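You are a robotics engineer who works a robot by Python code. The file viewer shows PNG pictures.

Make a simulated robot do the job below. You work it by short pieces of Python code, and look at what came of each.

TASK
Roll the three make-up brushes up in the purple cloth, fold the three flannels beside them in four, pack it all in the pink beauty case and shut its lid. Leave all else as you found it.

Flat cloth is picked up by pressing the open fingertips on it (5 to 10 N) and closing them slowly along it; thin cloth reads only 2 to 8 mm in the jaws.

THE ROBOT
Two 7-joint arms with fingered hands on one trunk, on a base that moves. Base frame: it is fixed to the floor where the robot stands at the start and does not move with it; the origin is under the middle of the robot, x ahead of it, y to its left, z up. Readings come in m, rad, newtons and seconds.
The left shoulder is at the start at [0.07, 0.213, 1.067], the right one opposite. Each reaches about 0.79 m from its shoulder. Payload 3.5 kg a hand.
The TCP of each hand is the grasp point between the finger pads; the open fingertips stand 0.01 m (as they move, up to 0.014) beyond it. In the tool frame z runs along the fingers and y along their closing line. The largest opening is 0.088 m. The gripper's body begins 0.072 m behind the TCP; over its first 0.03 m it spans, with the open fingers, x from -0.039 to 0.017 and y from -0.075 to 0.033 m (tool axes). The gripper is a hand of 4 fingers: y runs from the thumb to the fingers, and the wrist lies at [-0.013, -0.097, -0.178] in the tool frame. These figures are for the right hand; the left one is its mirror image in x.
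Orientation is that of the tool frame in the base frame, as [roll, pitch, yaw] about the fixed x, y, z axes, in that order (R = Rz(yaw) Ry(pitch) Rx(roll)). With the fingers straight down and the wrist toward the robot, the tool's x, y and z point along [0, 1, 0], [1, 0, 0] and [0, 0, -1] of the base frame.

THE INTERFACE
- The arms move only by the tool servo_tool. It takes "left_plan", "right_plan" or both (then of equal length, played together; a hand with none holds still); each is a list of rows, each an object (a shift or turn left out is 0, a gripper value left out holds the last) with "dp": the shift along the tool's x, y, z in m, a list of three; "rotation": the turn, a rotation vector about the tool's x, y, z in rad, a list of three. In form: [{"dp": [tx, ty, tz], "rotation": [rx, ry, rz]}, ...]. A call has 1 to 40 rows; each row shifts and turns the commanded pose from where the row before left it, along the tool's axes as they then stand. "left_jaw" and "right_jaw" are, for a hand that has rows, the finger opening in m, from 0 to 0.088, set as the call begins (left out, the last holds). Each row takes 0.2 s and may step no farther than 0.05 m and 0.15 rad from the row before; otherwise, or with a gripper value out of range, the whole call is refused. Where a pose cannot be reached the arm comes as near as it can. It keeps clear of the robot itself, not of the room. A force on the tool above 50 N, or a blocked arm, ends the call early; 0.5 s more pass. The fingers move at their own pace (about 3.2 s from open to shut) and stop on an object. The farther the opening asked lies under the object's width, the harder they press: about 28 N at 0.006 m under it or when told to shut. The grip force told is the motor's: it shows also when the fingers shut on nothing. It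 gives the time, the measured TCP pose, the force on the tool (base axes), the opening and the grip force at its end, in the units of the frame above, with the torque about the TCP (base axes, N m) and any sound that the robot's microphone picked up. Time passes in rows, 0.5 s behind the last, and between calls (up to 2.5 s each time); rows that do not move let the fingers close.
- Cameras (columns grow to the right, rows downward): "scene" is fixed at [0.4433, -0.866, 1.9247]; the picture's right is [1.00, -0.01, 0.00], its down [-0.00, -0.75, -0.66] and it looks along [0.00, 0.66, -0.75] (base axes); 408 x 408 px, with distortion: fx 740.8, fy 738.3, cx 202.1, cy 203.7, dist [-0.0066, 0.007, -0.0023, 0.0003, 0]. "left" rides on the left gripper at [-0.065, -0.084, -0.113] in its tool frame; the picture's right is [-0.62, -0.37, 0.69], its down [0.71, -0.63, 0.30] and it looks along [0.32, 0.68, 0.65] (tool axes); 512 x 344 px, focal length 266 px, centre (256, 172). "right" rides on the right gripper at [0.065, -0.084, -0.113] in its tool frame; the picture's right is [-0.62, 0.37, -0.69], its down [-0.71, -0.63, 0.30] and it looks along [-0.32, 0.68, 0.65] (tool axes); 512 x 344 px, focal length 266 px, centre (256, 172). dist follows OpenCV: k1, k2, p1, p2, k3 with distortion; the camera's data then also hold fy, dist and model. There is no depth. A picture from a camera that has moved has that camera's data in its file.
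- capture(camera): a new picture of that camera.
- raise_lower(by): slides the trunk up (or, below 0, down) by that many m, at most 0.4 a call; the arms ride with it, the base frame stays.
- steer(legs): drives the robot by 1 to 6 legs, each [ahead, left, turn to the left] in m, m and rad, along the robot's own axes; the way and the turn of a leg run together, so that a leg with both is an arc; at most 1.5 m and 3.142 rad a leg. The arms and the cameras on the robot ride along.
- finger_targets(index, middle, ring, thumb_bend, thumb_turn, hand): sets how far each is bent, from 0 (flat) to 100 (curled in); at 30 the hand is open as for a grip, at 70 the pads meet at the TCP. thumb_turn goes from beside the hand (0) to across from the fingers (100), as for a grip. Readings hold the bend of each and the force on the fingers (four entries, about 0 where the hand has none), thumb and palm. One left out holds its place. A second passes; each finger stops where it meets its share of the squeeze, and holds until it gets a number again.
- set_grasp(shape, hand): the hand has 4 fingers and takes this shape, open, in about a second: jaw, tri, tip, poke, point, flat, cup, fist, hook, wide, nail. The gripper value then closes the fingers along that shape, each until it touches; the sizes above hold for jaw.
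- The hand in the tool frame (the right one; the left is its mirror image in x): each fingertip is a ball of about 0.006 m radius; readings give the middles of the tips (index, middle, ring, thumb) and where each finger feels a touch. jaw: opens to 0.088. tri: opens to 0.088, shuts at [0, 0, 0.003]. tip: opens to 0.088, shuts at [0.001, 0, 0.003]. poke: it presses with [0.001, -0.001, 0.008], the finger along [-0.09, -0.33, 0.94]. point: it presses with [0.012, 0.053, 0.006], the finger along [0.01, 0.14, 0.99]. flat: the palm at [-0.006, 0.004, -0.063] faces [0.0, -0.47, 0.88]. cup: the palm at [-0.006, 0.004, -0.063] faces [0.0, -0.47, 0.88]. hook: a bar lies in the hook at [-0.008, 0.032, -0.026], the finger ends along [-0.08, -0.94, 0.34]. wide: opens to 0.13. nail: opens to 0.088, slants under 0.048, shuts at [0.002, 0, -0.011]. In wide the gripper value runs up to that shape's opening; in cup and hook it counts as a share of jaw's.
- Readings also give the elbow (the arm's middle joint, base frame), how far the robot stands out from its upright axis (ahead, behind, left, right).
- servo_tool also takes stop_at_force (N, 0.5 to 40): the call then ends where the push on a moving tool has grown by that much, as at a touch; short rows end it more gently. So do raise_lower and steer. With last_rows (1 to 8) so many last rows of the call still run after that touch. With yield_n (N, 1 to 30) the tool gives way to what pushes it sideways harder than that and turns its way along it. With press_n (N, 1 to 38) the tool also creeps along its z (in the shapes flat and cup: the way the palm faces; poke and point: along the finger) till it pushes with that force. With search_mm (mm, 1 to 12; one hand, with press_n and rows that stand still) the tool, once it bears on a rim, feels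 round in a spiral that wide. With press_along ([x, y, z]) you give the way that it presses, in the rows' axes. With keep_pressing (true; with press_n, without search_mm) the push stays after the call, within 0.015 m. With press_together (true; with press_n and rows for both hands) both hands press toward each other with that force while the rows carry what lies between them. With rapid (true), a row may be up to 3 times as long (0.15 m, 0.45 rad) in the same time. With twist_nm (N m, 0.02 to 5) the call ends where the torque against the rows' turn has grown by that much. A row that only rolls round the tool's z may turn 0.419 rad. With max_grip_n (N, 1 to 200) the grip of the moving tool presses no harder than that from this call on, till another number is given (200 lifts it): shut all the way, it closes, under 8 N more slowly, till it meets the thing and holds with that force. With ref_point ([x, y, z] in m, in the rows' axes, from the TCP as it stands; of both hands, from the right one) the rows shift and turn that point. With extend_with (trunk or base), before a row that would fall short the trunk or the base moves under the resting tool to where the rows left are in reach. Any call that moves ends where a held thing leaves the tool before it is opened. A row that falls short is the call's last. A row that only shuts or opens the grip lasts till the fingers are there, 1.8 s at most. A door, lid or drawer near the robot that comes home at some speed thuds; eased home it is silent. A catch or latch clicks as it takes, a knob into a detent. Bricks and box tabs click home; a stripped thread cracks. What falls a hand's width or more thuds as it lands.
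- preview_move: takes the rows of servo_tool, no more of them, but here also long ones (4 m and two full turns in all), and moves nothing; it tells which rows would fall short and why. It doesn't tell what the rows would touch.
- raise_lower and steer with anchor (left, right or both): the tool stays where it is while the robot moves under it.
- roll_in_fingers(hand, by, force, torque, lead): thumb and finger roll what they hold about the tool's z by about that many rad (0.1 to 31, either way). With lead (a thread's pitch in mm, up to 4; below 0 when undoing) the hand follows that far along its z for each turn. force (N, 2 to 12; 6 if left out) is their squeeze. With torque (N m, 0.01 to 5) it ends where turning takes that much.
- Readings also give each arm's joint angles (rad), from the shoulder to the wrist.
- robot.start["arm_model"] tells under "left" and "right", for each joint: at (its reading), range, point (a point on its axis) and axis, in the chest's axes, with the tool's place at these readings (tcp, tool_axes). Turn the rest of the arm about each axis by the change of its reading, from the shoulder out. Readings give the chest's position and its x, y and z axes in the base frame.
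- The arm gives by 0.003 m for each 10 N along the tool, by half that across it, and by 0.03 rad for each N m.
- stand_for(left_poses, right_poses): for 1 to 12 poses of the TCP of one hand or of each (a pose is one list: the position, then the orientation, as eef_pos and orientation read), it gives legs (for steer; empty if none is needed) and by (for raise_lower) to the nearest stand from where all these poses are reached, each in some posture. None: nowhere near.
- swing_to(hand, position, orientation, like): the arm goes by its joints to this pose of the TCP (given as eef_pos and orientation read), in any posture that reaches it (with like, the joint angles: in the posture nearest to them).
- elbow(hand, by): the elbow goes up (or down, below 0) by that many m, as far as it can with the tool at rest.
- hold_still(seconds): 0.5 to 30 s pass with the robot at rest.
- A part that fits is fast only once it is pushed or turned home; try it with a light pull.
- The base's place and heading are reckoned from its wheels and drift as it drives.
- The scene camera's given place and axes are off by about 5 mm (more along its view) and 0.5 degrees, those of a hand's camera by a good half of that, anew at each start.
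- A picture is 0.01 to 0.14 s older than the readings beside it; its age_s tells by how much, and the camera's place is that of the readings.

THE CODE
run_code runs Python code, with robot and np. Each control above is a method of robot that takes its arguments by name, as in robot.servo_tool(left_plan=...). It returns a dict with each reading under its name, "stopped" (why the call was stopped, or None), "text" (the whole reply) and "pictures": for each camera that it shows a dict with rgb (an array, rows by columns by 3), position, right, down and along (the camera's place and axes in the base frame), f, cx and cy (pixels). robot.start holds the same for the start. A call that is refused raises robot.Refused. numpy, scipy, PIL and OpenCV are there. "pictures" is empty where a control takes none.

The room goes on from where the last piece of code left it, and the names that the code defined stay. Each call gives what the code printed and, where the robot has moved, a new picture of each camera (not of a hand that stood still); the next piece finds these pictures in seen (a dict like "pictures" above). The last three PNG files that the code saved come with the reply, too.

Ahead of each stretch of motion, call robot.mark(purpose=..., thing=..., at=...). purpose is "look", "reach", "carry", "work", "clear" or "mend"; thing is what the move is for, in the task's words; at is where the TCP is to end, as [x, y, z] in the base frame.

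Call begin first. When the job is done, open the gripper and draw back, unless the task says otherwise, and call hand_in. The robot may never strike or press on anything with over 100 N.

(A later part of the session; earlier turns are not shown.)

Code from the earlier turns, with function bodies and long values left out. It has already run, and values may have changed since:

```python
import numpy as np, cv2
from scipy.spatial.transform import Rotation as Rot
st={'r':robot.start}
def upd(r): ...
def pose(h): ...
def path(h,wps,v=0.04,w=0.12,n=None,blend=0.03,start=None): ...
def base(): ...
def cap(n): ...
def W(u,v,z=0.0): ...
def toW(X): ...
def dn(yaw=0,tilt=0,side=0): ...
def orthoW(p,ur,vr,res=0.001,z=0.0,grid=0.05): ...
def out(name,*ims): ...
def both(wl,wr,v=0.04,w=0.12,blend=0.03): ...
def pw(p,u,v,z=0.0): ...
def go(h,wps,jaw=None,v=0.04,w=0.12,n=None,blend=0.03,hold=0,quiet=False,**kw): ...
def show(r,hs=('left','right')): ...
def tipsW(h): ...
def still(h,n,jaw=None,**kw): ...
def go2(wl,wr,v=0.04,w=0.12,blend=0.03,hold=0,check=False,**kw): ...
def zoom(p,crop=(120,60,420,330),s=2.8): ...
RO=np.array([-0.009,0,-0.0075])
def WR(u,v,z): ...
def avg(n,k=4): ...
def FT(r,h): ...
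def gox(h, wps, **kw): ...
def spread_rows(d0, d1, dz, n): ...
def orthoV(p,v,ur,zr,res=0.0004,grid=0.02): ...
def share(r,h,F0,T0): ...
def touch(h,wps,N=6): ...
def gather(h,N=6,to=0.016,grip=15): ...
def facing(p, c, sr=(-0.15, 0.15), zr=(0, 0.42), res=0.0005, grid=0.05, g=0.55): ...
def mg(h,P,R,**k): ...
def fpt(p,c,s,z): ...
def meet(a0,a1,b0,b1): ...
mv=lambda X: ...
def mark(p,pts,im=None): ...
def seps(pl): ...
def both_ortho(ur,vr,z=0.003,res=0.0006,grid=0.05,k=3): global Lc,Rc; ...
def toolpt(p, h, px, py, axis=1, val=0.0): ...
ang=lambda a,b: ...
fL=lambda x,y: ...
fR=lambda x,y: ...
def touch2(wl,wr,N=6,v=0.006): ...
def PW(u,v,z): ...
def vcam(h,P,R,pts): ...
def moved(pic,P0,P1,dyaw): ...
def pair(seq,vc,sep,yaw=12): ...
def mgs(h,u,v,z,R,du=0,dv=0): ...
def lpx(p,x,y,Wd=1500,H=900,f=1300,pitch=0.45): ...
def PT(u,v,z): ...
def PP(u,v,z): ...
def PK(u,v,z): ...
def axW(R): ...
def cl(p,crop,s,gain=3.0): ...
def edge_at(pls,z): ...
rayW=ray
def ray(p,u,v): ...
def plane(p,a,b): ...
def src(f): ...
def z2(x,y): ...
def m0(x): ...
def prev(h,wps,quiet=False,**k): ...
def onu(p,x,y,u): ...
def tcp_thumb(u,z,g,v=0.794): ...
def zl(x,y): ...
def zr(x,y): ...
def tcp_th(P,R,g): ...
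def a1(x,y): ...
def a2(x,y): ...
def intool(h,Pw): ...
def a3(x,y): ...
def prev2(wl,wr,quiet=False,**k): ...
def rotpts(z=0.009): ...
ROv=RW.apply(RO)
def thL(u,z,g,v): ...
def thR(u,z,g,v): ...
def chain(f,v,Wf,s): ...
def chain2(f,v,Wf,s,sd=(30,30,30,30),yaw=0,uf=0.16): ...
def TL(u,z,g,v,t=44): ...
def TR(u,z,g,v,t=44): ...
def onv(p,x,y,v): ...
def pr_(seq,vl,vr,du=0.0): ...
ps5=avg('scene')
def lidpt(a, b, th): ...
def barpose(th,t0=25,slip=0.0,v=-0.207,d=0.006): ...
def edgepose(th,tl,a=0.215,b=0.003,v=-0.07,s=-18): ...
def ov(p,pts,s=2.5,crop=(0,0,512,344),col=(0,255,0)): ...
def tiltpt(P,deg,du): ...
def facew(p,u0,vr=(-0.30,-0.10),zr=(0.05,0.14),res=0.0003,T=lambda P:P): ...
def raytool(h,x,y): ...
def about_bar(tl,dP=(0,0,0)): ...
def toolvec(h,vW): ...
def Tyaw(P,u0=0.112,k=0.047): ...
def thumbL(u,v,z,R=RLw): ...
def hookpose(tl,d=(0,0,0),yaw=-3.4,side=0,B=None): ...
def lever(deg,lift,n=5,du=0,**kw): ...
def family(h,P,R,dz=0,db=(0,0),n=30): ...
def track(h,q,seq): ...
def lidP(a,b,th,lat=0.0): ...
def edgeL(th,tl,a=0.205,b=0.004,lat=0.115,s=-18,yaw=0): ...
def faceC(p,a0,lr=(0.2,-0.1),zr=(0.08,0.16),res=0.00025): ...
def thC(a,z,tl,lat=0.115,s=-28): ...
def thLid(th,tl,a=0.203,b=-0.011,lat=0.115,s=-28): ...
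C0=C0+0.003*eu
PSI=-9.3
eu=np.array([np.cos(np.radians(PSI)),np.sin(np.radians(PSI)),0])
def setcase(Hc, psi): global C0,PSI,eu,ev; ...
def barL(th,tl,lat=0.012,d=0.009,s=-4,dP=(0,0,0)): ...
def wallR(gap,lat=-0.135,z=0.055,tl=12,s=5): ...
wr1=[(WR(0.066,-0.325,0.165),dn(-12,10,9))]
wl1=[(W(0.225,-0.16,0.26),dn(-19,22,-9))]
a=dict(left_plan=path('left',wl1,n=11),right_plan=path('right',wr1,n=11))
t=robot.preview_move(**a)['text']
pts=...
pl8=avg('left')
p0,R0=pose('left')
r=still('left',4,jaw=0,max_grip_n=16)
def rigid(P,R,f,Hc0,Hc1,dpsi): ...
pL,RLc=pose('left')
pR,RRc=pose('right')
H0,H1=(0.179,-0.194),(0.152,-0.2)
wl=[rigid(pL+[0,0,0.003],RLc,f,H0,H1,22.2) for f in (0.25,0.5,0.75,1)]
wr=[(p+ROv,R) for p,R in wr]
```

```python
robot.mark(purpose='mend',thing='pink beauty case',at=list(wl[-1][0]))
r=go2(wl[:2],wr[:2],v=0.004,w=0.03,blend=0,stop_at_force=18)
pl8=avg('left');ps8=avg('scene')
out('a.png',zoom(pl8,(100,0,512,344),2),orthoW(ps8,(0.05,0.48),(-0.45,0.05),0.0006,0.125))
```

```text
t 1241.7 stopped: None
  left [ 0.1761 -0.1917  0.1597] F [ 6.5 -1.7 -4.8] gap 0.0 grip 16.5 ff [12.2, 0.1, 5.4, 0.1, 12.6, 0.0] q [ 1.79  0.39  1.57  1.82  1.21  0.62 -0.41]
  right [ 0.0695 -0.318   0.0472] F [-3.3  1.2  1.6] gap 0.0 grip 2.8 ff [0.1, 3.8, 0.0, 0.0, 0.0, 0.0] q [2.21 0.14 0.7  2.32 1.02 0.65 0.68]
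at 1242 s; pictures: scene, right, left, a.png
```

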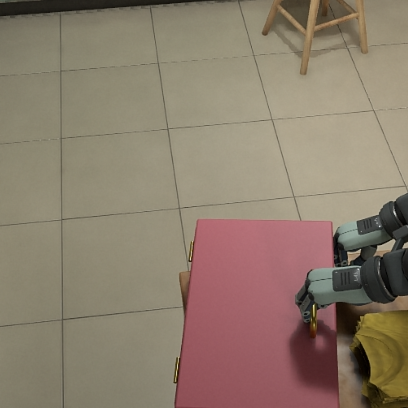

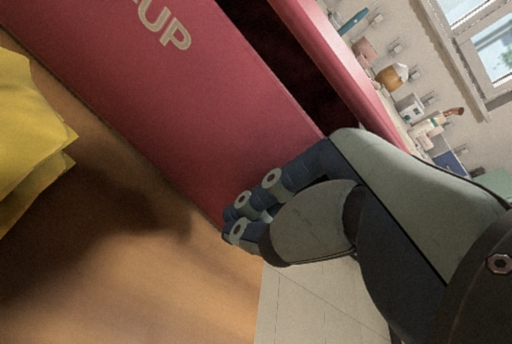

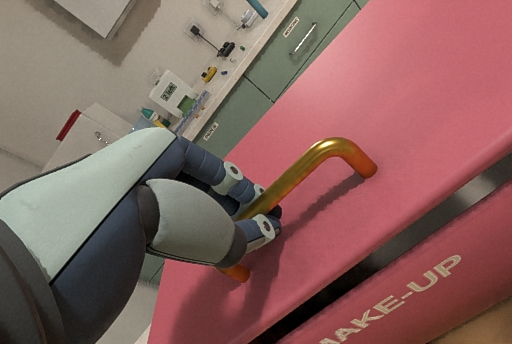

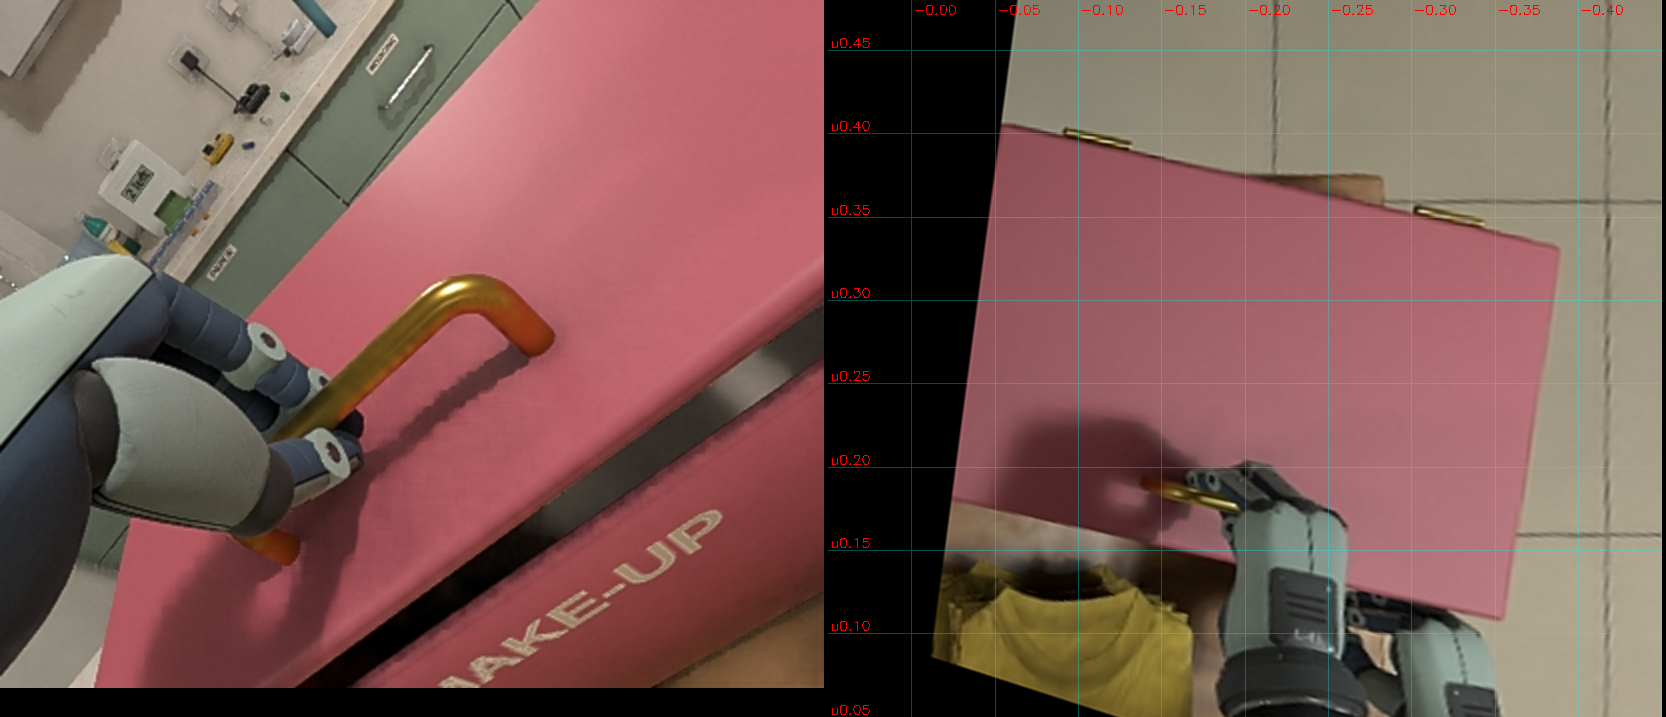

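```python
wl=[rigid(pL+[0,0,0.003],RLc,f,H0,H1,22.2) for f in (0.75,1.05)]
wr=[rigid(pR-ROv,RRc,f,H0,H1,22.2) for f in (0.75,1.05)];wr=[(p+ROv,R) for p,R in wr]
r=go2(wl,wr,v=0.004,w=0.03,blend=0,stop_at_force=18,check=True)
pl8=avg('left');ps8=avg('scene');pr8=avg('right')
out('a.png',zoom(pl8,(100,0,512,344),2),orthoW(ps8,(0.05,0.48),(-0.45,0.05),0.0006,0.125))
```

```text
t 1244.0 stopped: None
  left [ 0.1578 -0.1908  0.1605] F [ 7.5 -2.1 -4.9] gap 0.0 grip 16.1 ff [14.2, 0.0, 5.7, 0.0, 12.0, 0.0] q [2.02 0.2  1.32 1.86 1.34 0.53 0.13]
  right [ 0.0816 -0.3371  0.0464] F [-3.9  1.8  1.5] gap 0.0 grip 3.1 ff [0.0, 4.4, 0.0, 0.0, 0.0, 0.0] q [2.21 0.45 0.62 2.31 0.67 0.74 0.02]
at 1244 s; pictures: scene, right, left, a.png
```

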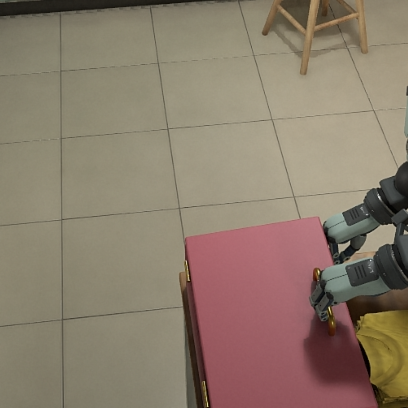

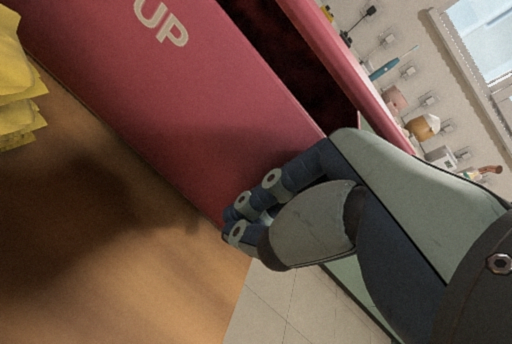

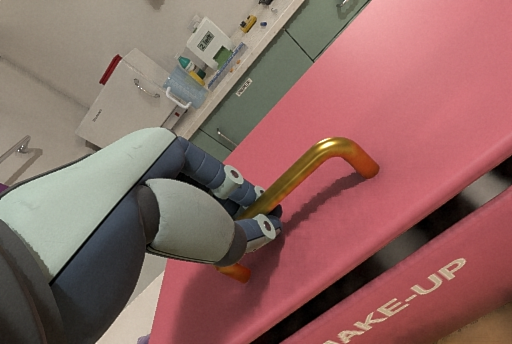

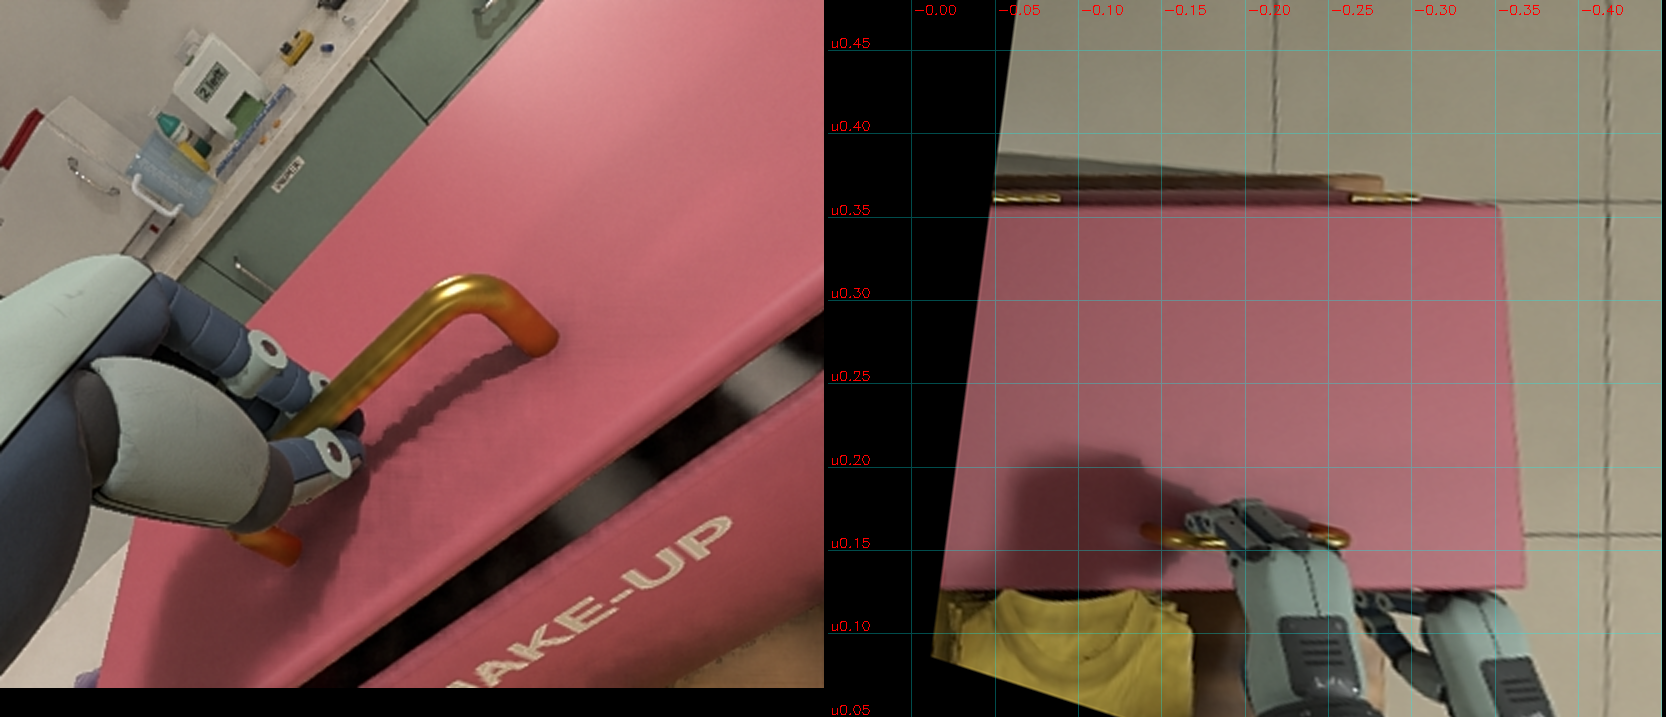

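```python
setcase((0.154,-0.196),0.0)
pL,RLc=pose('left');bt=np.array([0,-0.002,-0.008]);Bn=toW(pL+RLc.apply(bt));print(Bn,lidP(0.195,0.039,3.7,0.006))
def barL2(th,tl): R=dn(0,tl,-4);return (W(*lidP(0.195,0.039,th,Bn[1]-C0[1]))-R.apply(bt),R)
thR_t=np.array([0,-0.031,0.002])
def thLidR(th,tl,a=0.2,b=-0.008,lat=-0.115,s=22):
    R=dn(PSI,tl,s);return (WR(*lidP(a,b,th,lat))-R.apply(thR_t),R)
wl=[barL2(t,15-27*(t-3.7)/38.3) for t in (8,14,21,28,35,42)]
wr=[(WR(0.075,-0.335,0.10),dn(0,9,5)),(WR(0.085,-0.33,0.17),dn(0,11,12)),(WR(0.135,-0.32,0.285),dn(0,42,26)),thLidR(42,58,a=0.266,b=-0.012,s=24)]
pl_=both(wl,wr,v=0.025,w=0.1,blend=0.012);n=len(pl_['left_plan']);print(n)
# clearance of the right fingers from the swinging edge
S=pose('right');Sl=pose('left')
for a_,b_ in zip(pl_['right_plan'],pl_['left_plan']):
    S=(S[0]+S[1].apply(a_['dp']),S[1]*Rot.from_rotvec(a_['rotation']));Sl=(Sl[0]+Sl[1].apply(b_['dp']),Sl[1]*Rot.from_rotvec(b_['rotation']))
    F=toW(S[0]+S[1].apply([[0,0.037,0.003],[0,0.045,-0.03],[0,0.033,-0.075]]))-RO
    print(np.linalg.norm((F-C0)[:,[0,2]],axis=1).round(3),F[0].round(3),toW(Sl[0]).round(3))
print(robot.preview_move(**pl_)['text'][:200])
```

```text
[ 0.1538 -0.1904  0.1677] [ 0.1569 -0.19    0.1685]
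15
[0.23  0.222 0.242] [ 0.124 -0.336  0.067] [ 0.16  -0.191  0.164]
[0.234 0.229 0.252] [ 0.117 -0.335  0.087] [ 0.163 -0.191  0.172]
[0.236 0.235 0.262] [ 0.113 -0.334  0.112] [ 0.167 -0.191  0.181]
[0.233 0.236 0.267] [ 0.117 -0.332  0.136] [ 0.171 -0.191  0.19 ]
[0.233 0.24  0.274] [ 0.12  -0.33   0.161] [ 0.175 -0.191  0.199]
[0.233 0.245 0.283] [ 0.126 -0.328  0.186] [ 0.179 -0.191  0.207]
[0.234 0.251 0.292] [ 0.134 -0.326  0.209] [ 0.184 -0.191  0.216]
[0.237 0.259 0.301] [ 0.141 -0.324  0.231] [ 0.189 -0.191  0.224]
[0.243 0.268 0.311] [ 0.148 -0.322  0.253] [ 0.195 -0.191  0.232]
[0.251 0.278 0.321] [ 0.155 -0.321  0.276] [ 0.201 -0.191  0.239]
[0.26  0.29  0.331] [ 0.161 -0.319  0.298] [ 0.207 -0.191  0.246]
[0.268 0.299 0.339] [ 0.167 -0.317  0.315] [ 0.214 -0.191  0.253]
[0.274 0.305 0.343] [ 0.173 -0.314  0.327] [ 0.221 -0.191  0.26 ]
[0.279 0.311 0.347] [ 0.178 -0.312  0.338] [ 0.227 -0.191  0.265]
[0.282 0.313 0.349] [ 0.18  -0.311  0.343] [ 0.23  -0.191  0.268]
every row is in reach
left fingertips at the last pose, as now bent (base frame): [[0.563, -0.241, 1.107], [0.569, -0.254, 1.109], [0.57, -0.267, 1.111], [0.571, -0.245, 1.112]]
right fingertips at th
at 1244 s; pictures: scene
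```

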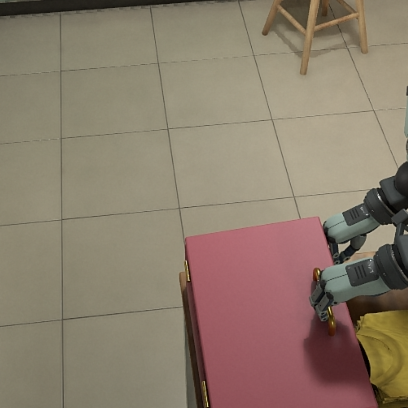

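```python
wr1=[(WR(0.07,-0.333,0.075),dn(0,7,3)),(WR(0.075,-0.325,0.16),dn(0,8,6)),(WR(0.095,-0.32,0.24),dn(0,20,16))]
wr2=[(WR(0.13,-0.318,0.29),dn(0,44,26)),thLidR(42,58,a=0.266,b=-0.012,s=24)]
t=prev2(wl,wr1+wr2,v=0.025,w=0.1,blend=0.012)
if 'every row' in t:
    robot.mark(purpose='work',thing='lid of the pink beauty case',at=list(wl[-1][0]))
    r=go2(wl[:3],wr1,v=0.025,w=0.1,blend=0.012,check=True)
    r=go2(wl[3:],wr2,v=0.02,w=0.08,blend=0.012,check=True,right_jaw=0.05)
    pl8=avg('left');ps8=avg('scene');pr8=avg('right')
    pts=[tuple(lidP(0.228,0.0045,42,l)) for l in np.arange(-0.17,0.18,0.02)]+[tuple(lidP(0.224,0,0,l)) for l in np.arange(-0.17,0.18,0.02)]
    out('a.png',ov(pl8,pts,1.9),ov(pr8,pts,1.9));print(r['right_fingertips'])
```

```text
every row is in reach
t 1246.5 stopped: None
  left [ 0.1813 -0.1902  0.2154] F [ 0.6 -0.4 -3.6] gap 0.0 grip 15.6 ff [9.1, 0.0, 1.3, 0.1, 13.6, 0.1] q [ 2.18  0.18  1.28  1.54  1.21  0.08 -0.16]
  right [ 0.0867 -0.3207  0.2336] F [0.7 0.6 0.8] gap 0.0 grip 2.7 ff [0.0, 0.0, 0.0, 0.1, 0.0, 0.1] q [2.7  0.71 0.78 2.43 0.74 0.44 0.04]
t 1249.9 stopped: None
  left [ 0.2323 -0.191   0.2681] F [ 1.9  3.3 -6.8] gap 0.0 grip 16.3 ff [12.3, 0.0, 0.2, 0.0, 13.9, 0.0] q [ 2.19 -0.23  0.85  0.59  1.19 -0.76 -0.61]
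  right [ 0.1484 -0.3107  0.3058] F [0.6 1.  0.9] gap 0.0497 grip 0.1 ff [0.0, 0.0, 0.1, 0.0, 0.1, 0.1] q [ 2.15  1.01  0.82  2.38 -0.55  0.92 -1.46]
[[0.0048, 0.0308, 0.0027], [-0.0088, 0.0307, 0.0038], [-0.0231, 0.0307, 0.0001], [0.0, -0.0314, 0.0021]]
at 1250 s; pictures: scene, right, left, a.png
```

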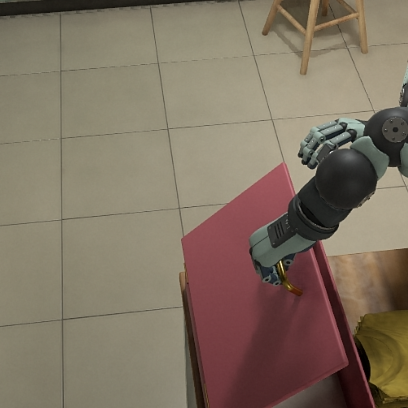

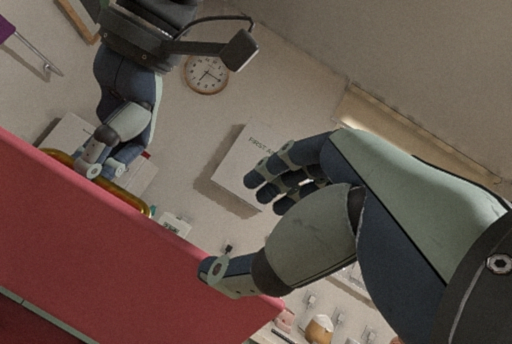

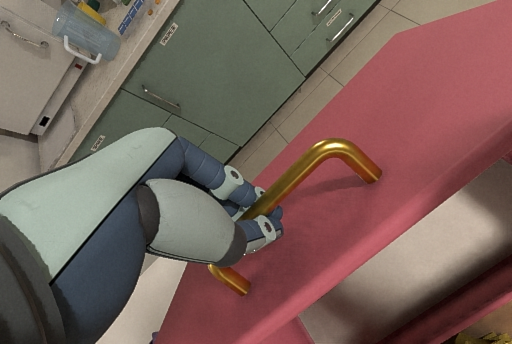

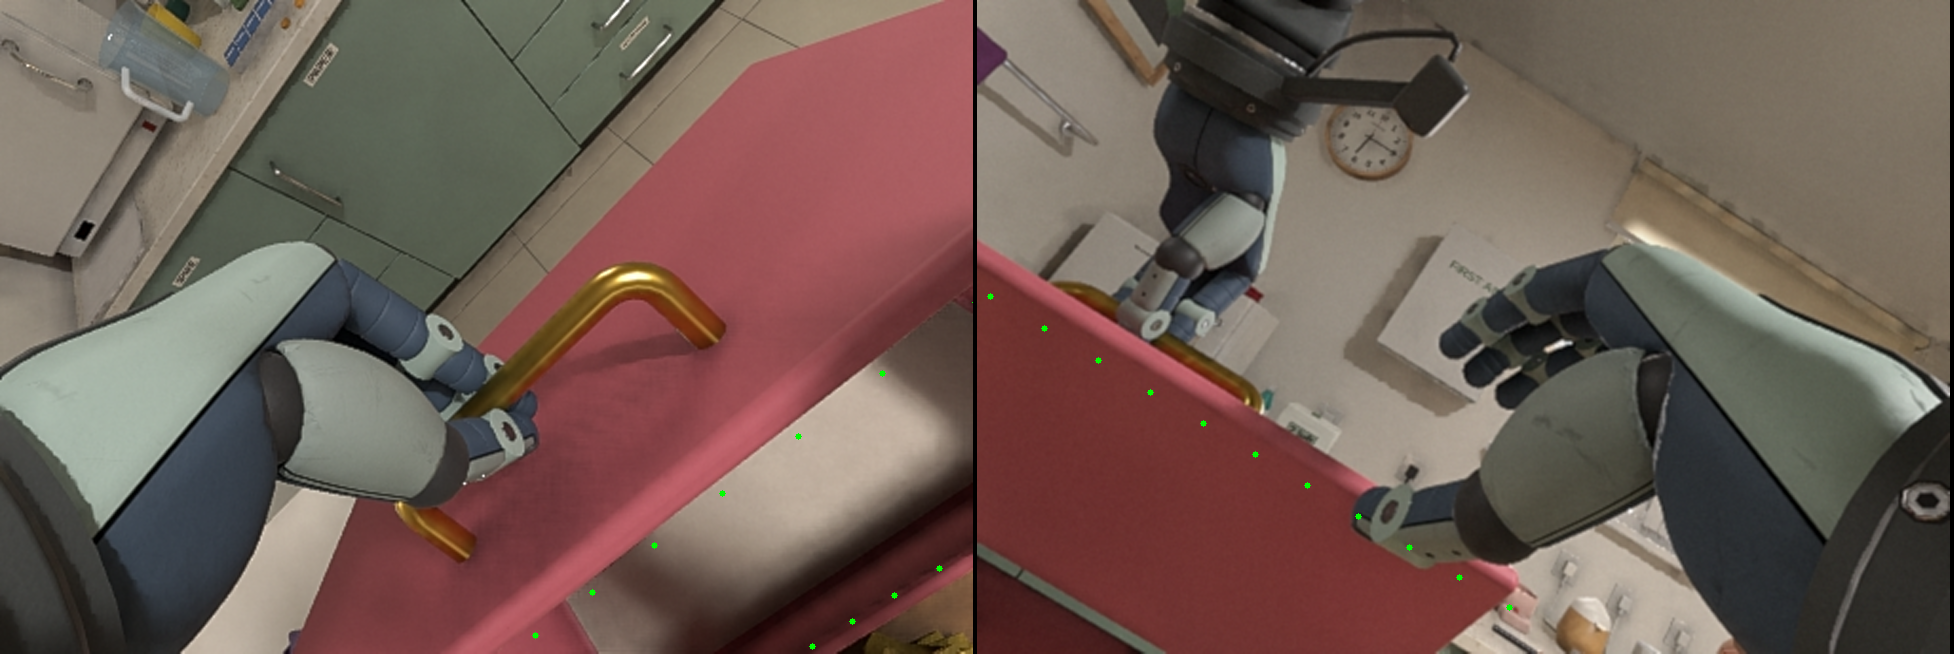

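```python
def line2(p,xy):
    o,d=rayW(p,*xy);o=np.array([(o-C0)@eu,o[2]]);d=np.array([d@eu,d[2]]);return o,d/np.linalg.norm(d)
def cross2(a,b):
    t=np.linalg.solve(np.c_[a[1],-b[1]],b[0]-a[0]);return a[0]+t[0]*a[1]
e=cross2(line2(pl8,(700/1.9,478/1.9)),line2(pr8,((1250-977)/1.9,425/1.9)));print(e,np.degrees(np.arctan2(e[1]-0.117,-e[0])),np.hypot(e[0],e[1]-0.117))
print(pw(ps8,182,239,0.122),pw(ps5,185.5,235.5,0.123),pw(ps8,283,163,0.282))
pL,RLc=pose('left');print(toW(pL+RLc.apply(bt)),st['r'].get('left_touch'))
out('a.png',orthoW(ps8,(0.05,0.48),(-0.45,0.05),0.0006,0.12))
```

```text
[-0.162   0.2793] 45.04211225179023 0.22933159180205337
[ 0.3614 -0.3511  0.122 ] [ 0.3549 -0.3569  0.123 ] [ 0.2049 -0.35    0.282 ]
[ 0.232  -0.1904  0.2763] [[-0.0063, 0.0037, -0.0101], None, None, [0.0001, -0.004, -0.0056]]
at 1250 s; pictures: a.png
```

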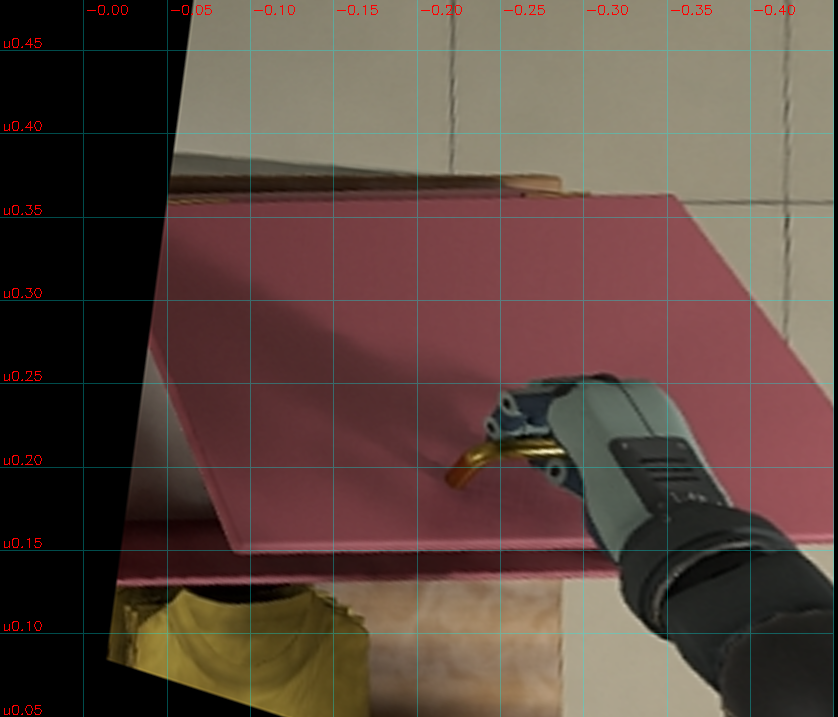

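```python
robot.mark(purpose='reach',thing='lid of the pink beauty case',at=list(thLidR(44,58)[0]))
r=go('right',[thLidR(44,58,a=0.235,b=-0.013,s=23),thLidR(44,58,a=0.203,b=-0.010,s=22)],v=0.012,blend=0.008)
pr8=avg('right');print(r.get('right_touch'))
out('a.png',zoom(pr8,(0,60,400,344),2.5))
```

```text
t 1251.8 stopped: None
  right [ 0.2023 -0.311   0.2709] F [0.6 1.1 1.1] gap 0.0497 grip 0.1 ff [0.1, 0.0, 0.0, 0.1, 0.0, 0.1] q [ 2.    0.89  0.83  2.16 -0.67  0.86 -1.51]
None
at 1252 s; pictures: scene, right, a.png
```

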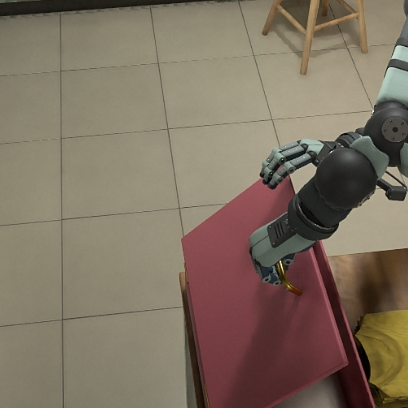

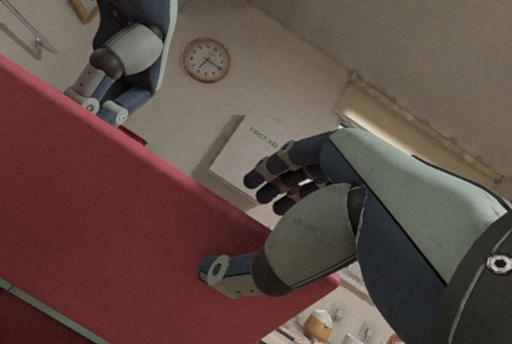

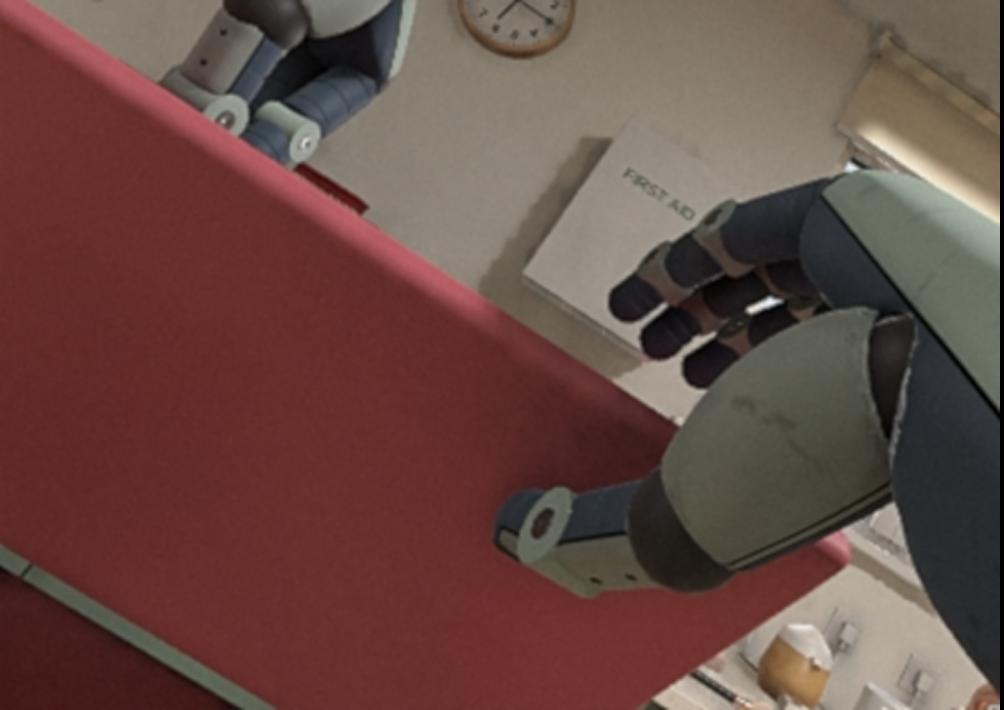

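```python
wl=[(W(0.234,-0.19,0.305),dn(0,-3,-5)),(W(0.19,-0.13,0.355),dn(0,10,-12)),(W(0.10,-0.03,0.32),dn(0,12,-18))]
t=prev('left',wl,v=0.03)
if 'every row' in t:
    robot.mark(purpose='clear',thing='handle of the pink beauty case',at=list(wl[-1][0]))
    r=still('left',5,jaw=0.026);show(r,['right'])
    r=gox('left',wl,v=0.03,blend=0.015);show(r,['right'])
    pl8=avg('left');ps8=avg('scene');pr8=avg('right');print(r.get('right_touch'))
    out('a.png',ov(pl8,pts,1.9),ov(pr8,pts,1.9))
```

```text
11 every row is in reach
t 1255.5 stopped: None
  left [ 0.2297 -0.1904  0.268 ] F [-0.6 -0.  -1.4] gap 0.0248 grip 0.0 ff [0.1, 0.1, 0.0, 0.0, 0.0, 0.1] q [ 2.19 -0.21  0.89  0.62  1.2  -0.72 -0.61]
t 1255.5 stopped: None
  right [ 0.2021 -0.3117  0.2703] F [0.2 0.9 0.2] gap 0.0489 grip 0.0 ff [0.0, 0.0, 0.1, 0.0, 0.5, 0.0] q [ 2.    0.89  0.83  2.15 -0.65  0.85 -1.5 ]
t 1258.7 stopped: None
  left [ 0.1011 -0.0294  0.321 ] F [-0.1  0.3 -1.6] gap 0.0248 grip 0.0 ff [0.1, 0.1, 0.0, 0.1, 0.1, 0.1] q [ 2.54  0.95  1.27  2.12  1.13 -0.03 -0.23]
t 1258.7 stopped: None
  right [ 0.2019 -0.3106  0.2706] F [0.1 0.8 0.2] gap 0.0494 grip 0.0 ff [0.0, 0.1, 0.0, 0.0, 0.9, 0.0] q [ 2.    0.89  0.83  2.15 -0.65  0.85 -1.49]
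[None, None, None, [0.0001, -0.0257, 0.0033]]
at 1259 s; pictures: scene, left, a.png
```

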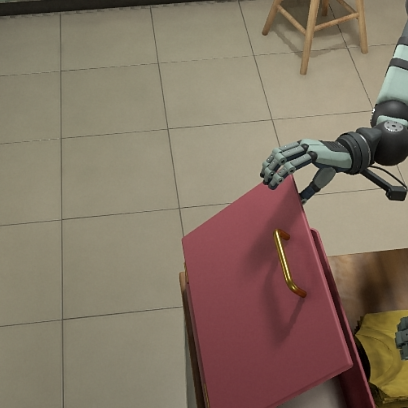

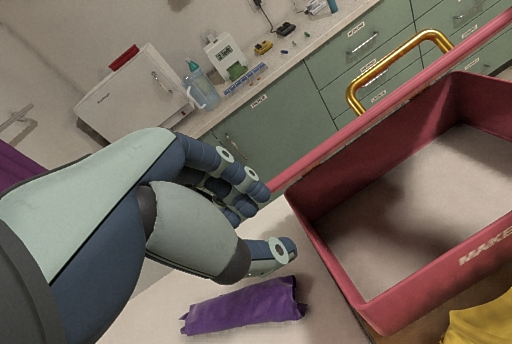

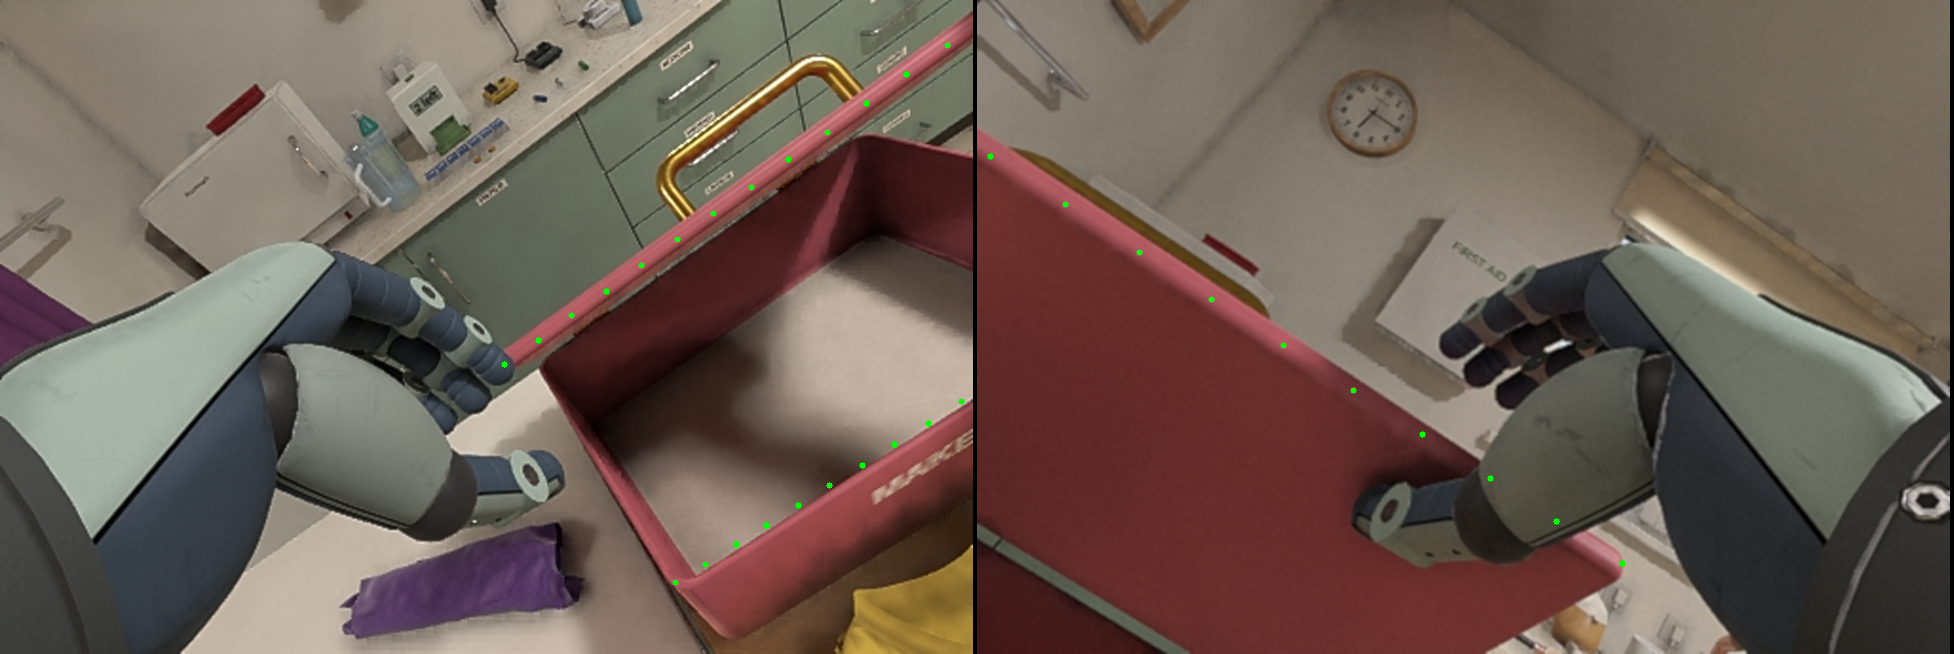

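```python
from PIL import Image
ps={n:cap(n) for n in ['scene','left','right']}
for n,p in ps.items():
    im=p['rgb']
    Image.fromarray(im).resize((im.shape[1]*2,im.shape[0]*2),Image.LANCZOS).save(f'/tmp/{n}.png') if False else None
show(st['r'])
print(tipsW('right').round(4))
for n,p in ps.items():
    im=p['rgb']
    Image.fromarray(im).resize((im.shape[1]*2,im.shape[0]*2),Image.LANCZOS).save(f'c_{n}.png')
```

```text
t 1258.7 stopped: None
  left [ 0.1011 -0.0294  0.321 ] F [-0.1  0.3 -1.6] gap 0.0248 grip 0.0 ff [0.1, 0.1, 0.0, 0.1, 0.1, 0.1] q [ 2.54  0.95  1.27  2.12  1.13 -0.03 -0.23]
  right [ 0.2019 -0.3106  0.2706] F [0.1 0.8 0.2] gap 0.0494 grip 0.0 ff [0.0, 0.1, 0.0, 0.0, 0.9, 0.0] q [ 2.    0.89  0.83  2.15 -0.65  0.85 -1.49]
[[ 0.2188 -0.305   0.2963]
 [ 0.224  -0.3172  0.293 ]
 [ 0.2256 -0.3319  0.292 ]
 [ 0.1868 -0.31    0.243 ]]
at 1259 s; pictures: c_scene.png, c_left.png, c_right.png
```

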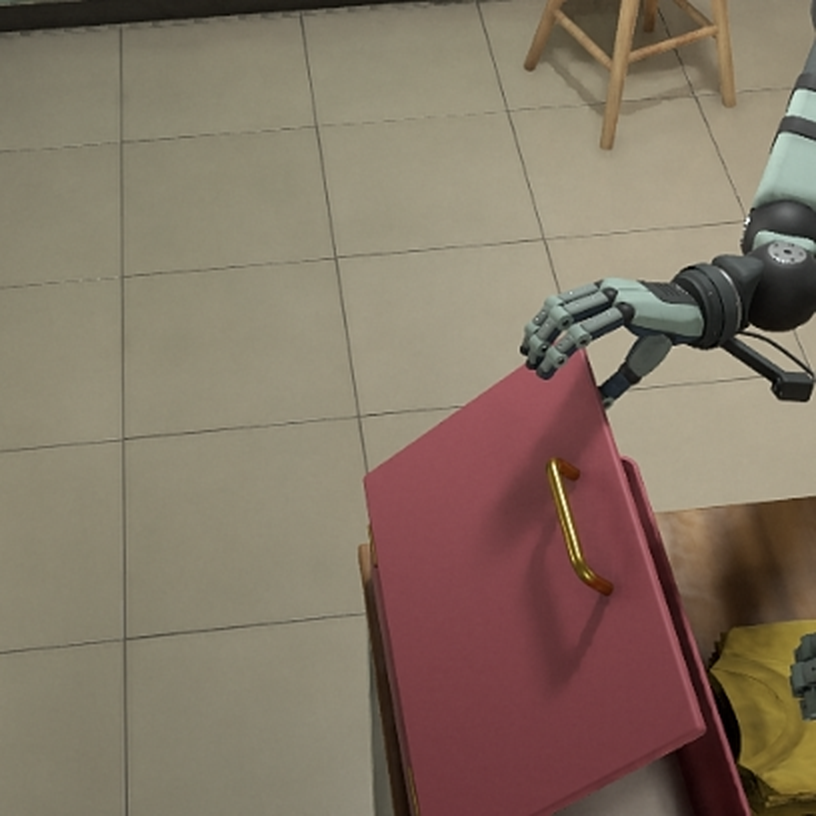

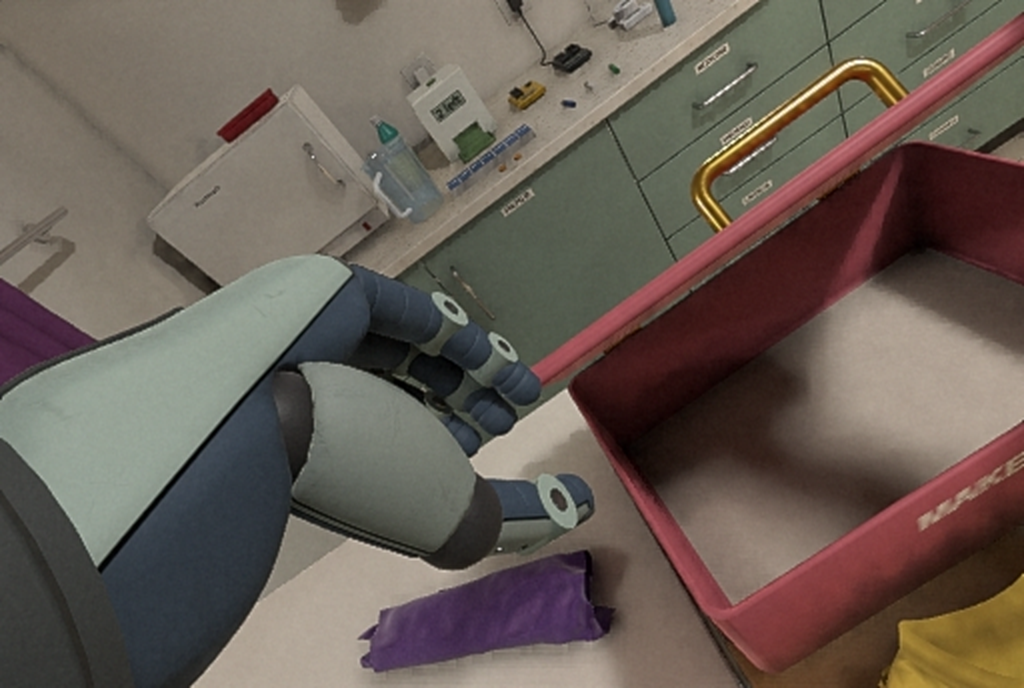

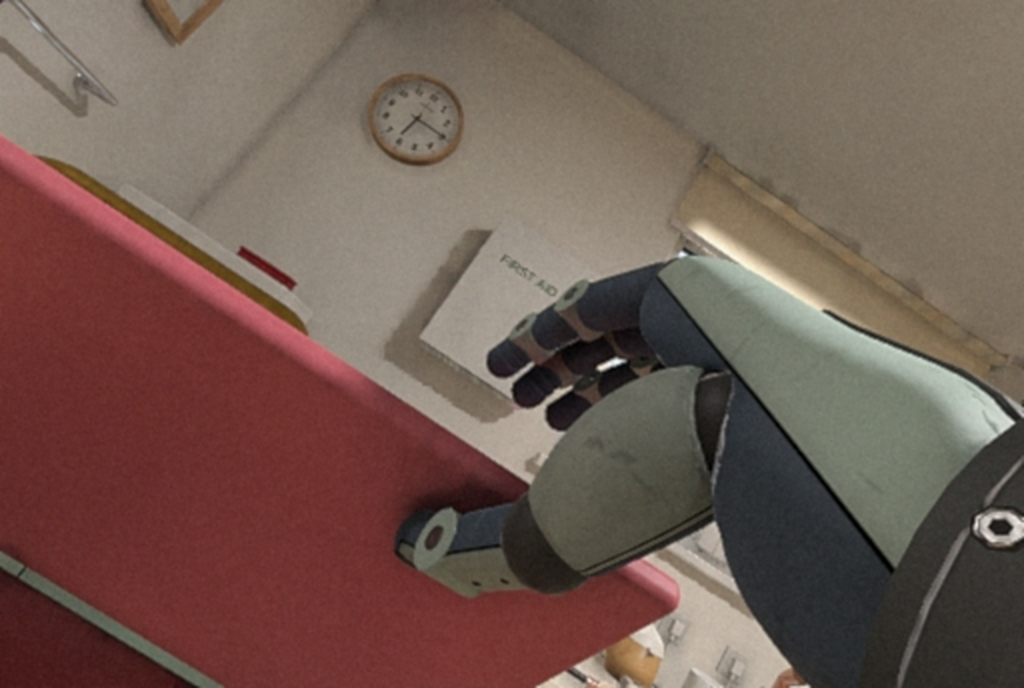

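```python
arc=[thLidR(52,56,0.203,-0.010,-0.115,22),thLidR(60,53,0.202,-0.009,-0.115,21),thLidR(68,50,0.201,-0.008,-0.115,20),thLidR(76,46,0.199,-0.007,-0.115,18),thLidR(84,43,0.197,-0.007,-0.115,16),thLidR(92,40,0.195,-0.007,-0.115,15),thLidR(100,40,0.195,-0.007,-0.115,15)]
print(prev('right',arc,v=0.02,quiet=True))
robot.mark(purpose='work',thing='lid of the pink beauty case',at=list(arc[2][0]))
r=go('right',arc[:3],v=0.012,blend=0.01,stop_at_force=3.5)
print(tipsW('right').round(4))
```

```text
every row is in reach
t 1263.3 stopped: None
  right [ 0.276  -0.3127  0.3181] F [-0.6  1.2  1.1] gap 0.0494 grip 0.1 ff [0.1, 0.0, 0.0, 0.1, 1.0, 0.0] q [ 2.16  0.76  0.99  1.84  0.07  0.66 -0.86]
[[ 0.2965 -0.3073  0.3411]
 [ 0.3008 -0.3197  0.3373]
 [ 0.3018 -0.3344  0.3363]
 [ 0.2573 -0.3118  0.2928]]
at 1263 s; pictures: scene, right
```

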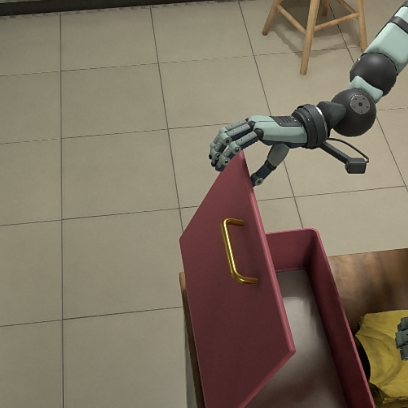

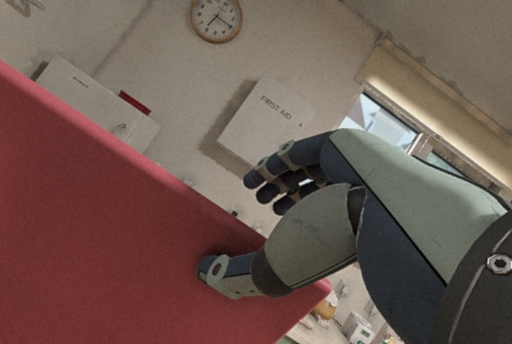

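```python
robot.mark(purpose='work',thing='lid of the pink beauty case',at=list(arc[5][0]))
r=go('right',arc[3:6],v=0.012,blend=0.01,stop_at_force=3.0)
print(tipsW('right').round(4)); print(r['text'][:600])
```

```text
t 1267.3 stopped: None
  right [ 0.3622 -0.3114  0.3271] F [0.2 0.8 0.9] gap 0.0521 grip 0.1 ff [0.0, 0.1, 0.0, 0.0, 0.4, 0.0] q [ 2.12  0.48  1.04  1.31  0.34  0.32 -0.7 ]
[[ 0.3866 -0.306   0.3459]
 [ 0.3895 -0.3189  0.3423]
 [ 0.3897 -0.3336  0.3422]
 [ 0.3401 -0.3102  0.3037]]
t: 1267.3
left_eef_pos: [0.7131, -0.3892, 1.1643]
left_orientation: [2.922, 0.304, -1.514]
left_force: [0.5, -0.3, -1.6]
left_ft_torque: [0.1, 0.16, 0.0]
left_finger_gap: 0.0248
left_gripper_force: 0.0
left_shape: jaw
left_bend: [58.0, 59.0, 58.0, 59.0, 100.0]
left_finger forces: [0.0, 0.0, 0.0, 0.0, 0.1, 0.0]
left_fingertips: [[-0.0054, 0.0186, 0.003], [0.0088, 0.018, 0.0026], [0.0234, 0.0189, -0.0003], [-0.0002, -0.0203, 0.003]]
left_joint angles: [2.545, 0.953, 1.272, 2.121, 1.127, -0.031, -0.232]
left_elbow: [1.0429, -0.62, 1.297]
right_eef_pos: [0.4186, -0.1415, 1.1701]
right_orientation:
at 1267 s; pictures: scene, right
```

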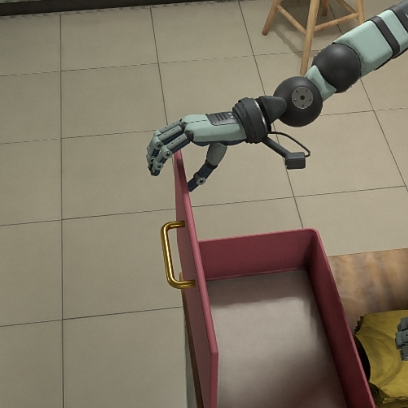

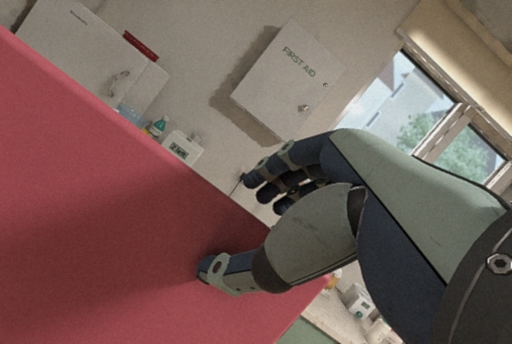

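```python
arc2=[thLidR(97,41,0.195,-0.007,-0.115,15),thLidR(103,44,0.195,-0.007,-0.115,15)]
print(prev('right',arc2,v=0.02,quiet=True))
robot.mark(purpose='work',thing='lid of the pink beauty case',at=list(arc2[-1][0]))
r=go('right',arc2,v=0.004,blend=0.005,stop_at_force=1.8)
print(tipsW('right').round(4)); print([l for l in r['text'].split('\n') if 'sound' in l or 'touch' in l or 'stop' in l])
```

```text
every row is in reach
t 1270.3 stopped: stopped in row 11 (right hand): the force on the tool changed by as much as was asked; the commanded pose now lies on the row's line, as far along as the tool got
  right [ 0.3966 -0.3117  0.3245] F [-0.9  0.6  1.8] gap 0.0521 grip 0.1 ff [0.0, 0.1, 0.1, 0.1, 1.6, 0.0] q [ 2.03  0.4   1.04  1.12  0.24  0.28 -0.78]
[[ 0.4198 -0.3062  0.3447]
 [ 0.4229 -0.3191  0.3414]
 [ 0.423  -0.3338  0.3414]
 [ 0.3758 -0.3106  0.2998]]
['right_touch: [-, -, -, [-0.0007, -0.0295, 0.0068]]', "stopped in row 11 (right hand): the force on the tool changed by as much as was asked; the commanded pose now lies on the row's line, as far along as the tool got"]
at 1270 s; pictures: scene, right
```

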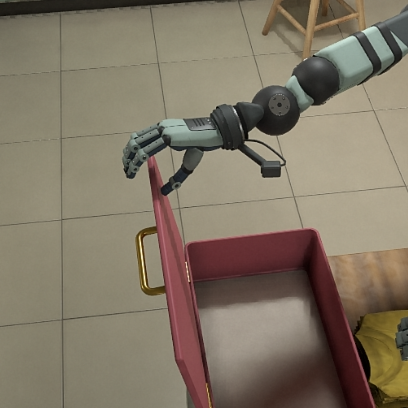

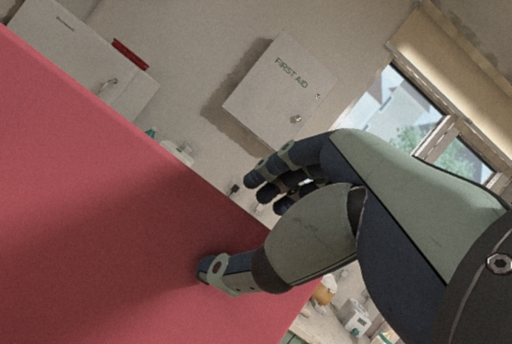

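```python
p0,R0=pose('right');w0=toW(p0)
wp=[(W(w0[0]-0.008,w0[1],w0[2]+0.006),R0),(W(w0[0]-0.016,w0[1],w0[2]+0.025),R0)]
robot.mark(purpose='clear',thing='lid of the pink beauty case',at=list(wp[-1][0]))
r=go('right',wp,v=0.01,blend=0.005)
print(tipsW('right').round(4)); print([l for l in r['text'].split('\n') if 'sound' in l or 'touch' in l or 'stop' in l])
```

```text
t 1271.5 stopped: None
  right [ 0.381  -0.312   0.3487] F [0.8 0.9 0.8] gap 0.0489 grip 0.1 ff [0.1, 0.0, 0.0, 0.0, 0.1, 0.0] q [ 2.1   0.44  1.05  1.2   0.3   0.3  -0.76]
[[ 0.4042 -0.3065  0.3689]
 [ 0.4073 -0.3194  0.3656]
 [ 0.4074 -0.3342  0.3656]
 [ 0.3592 -0.313   0.3253]]
[]
at 1272 s; pictures: scene, right
```

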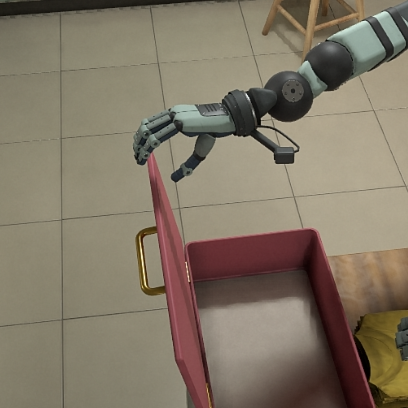

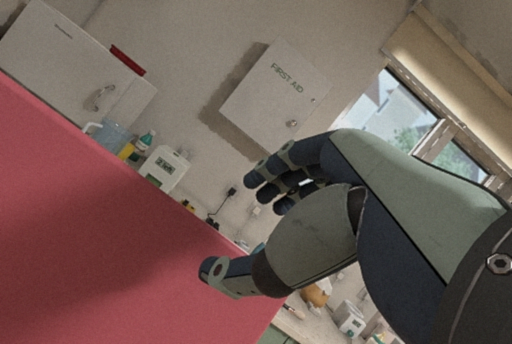

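```python
print(st['r']['trunk travel left (down, up)'], base())
```

```text
[-0.705, 0.135] [ 1.1737 -0.1613 -3.018 ]
at 1272 s; pictures: none, as the robot has not moved
```

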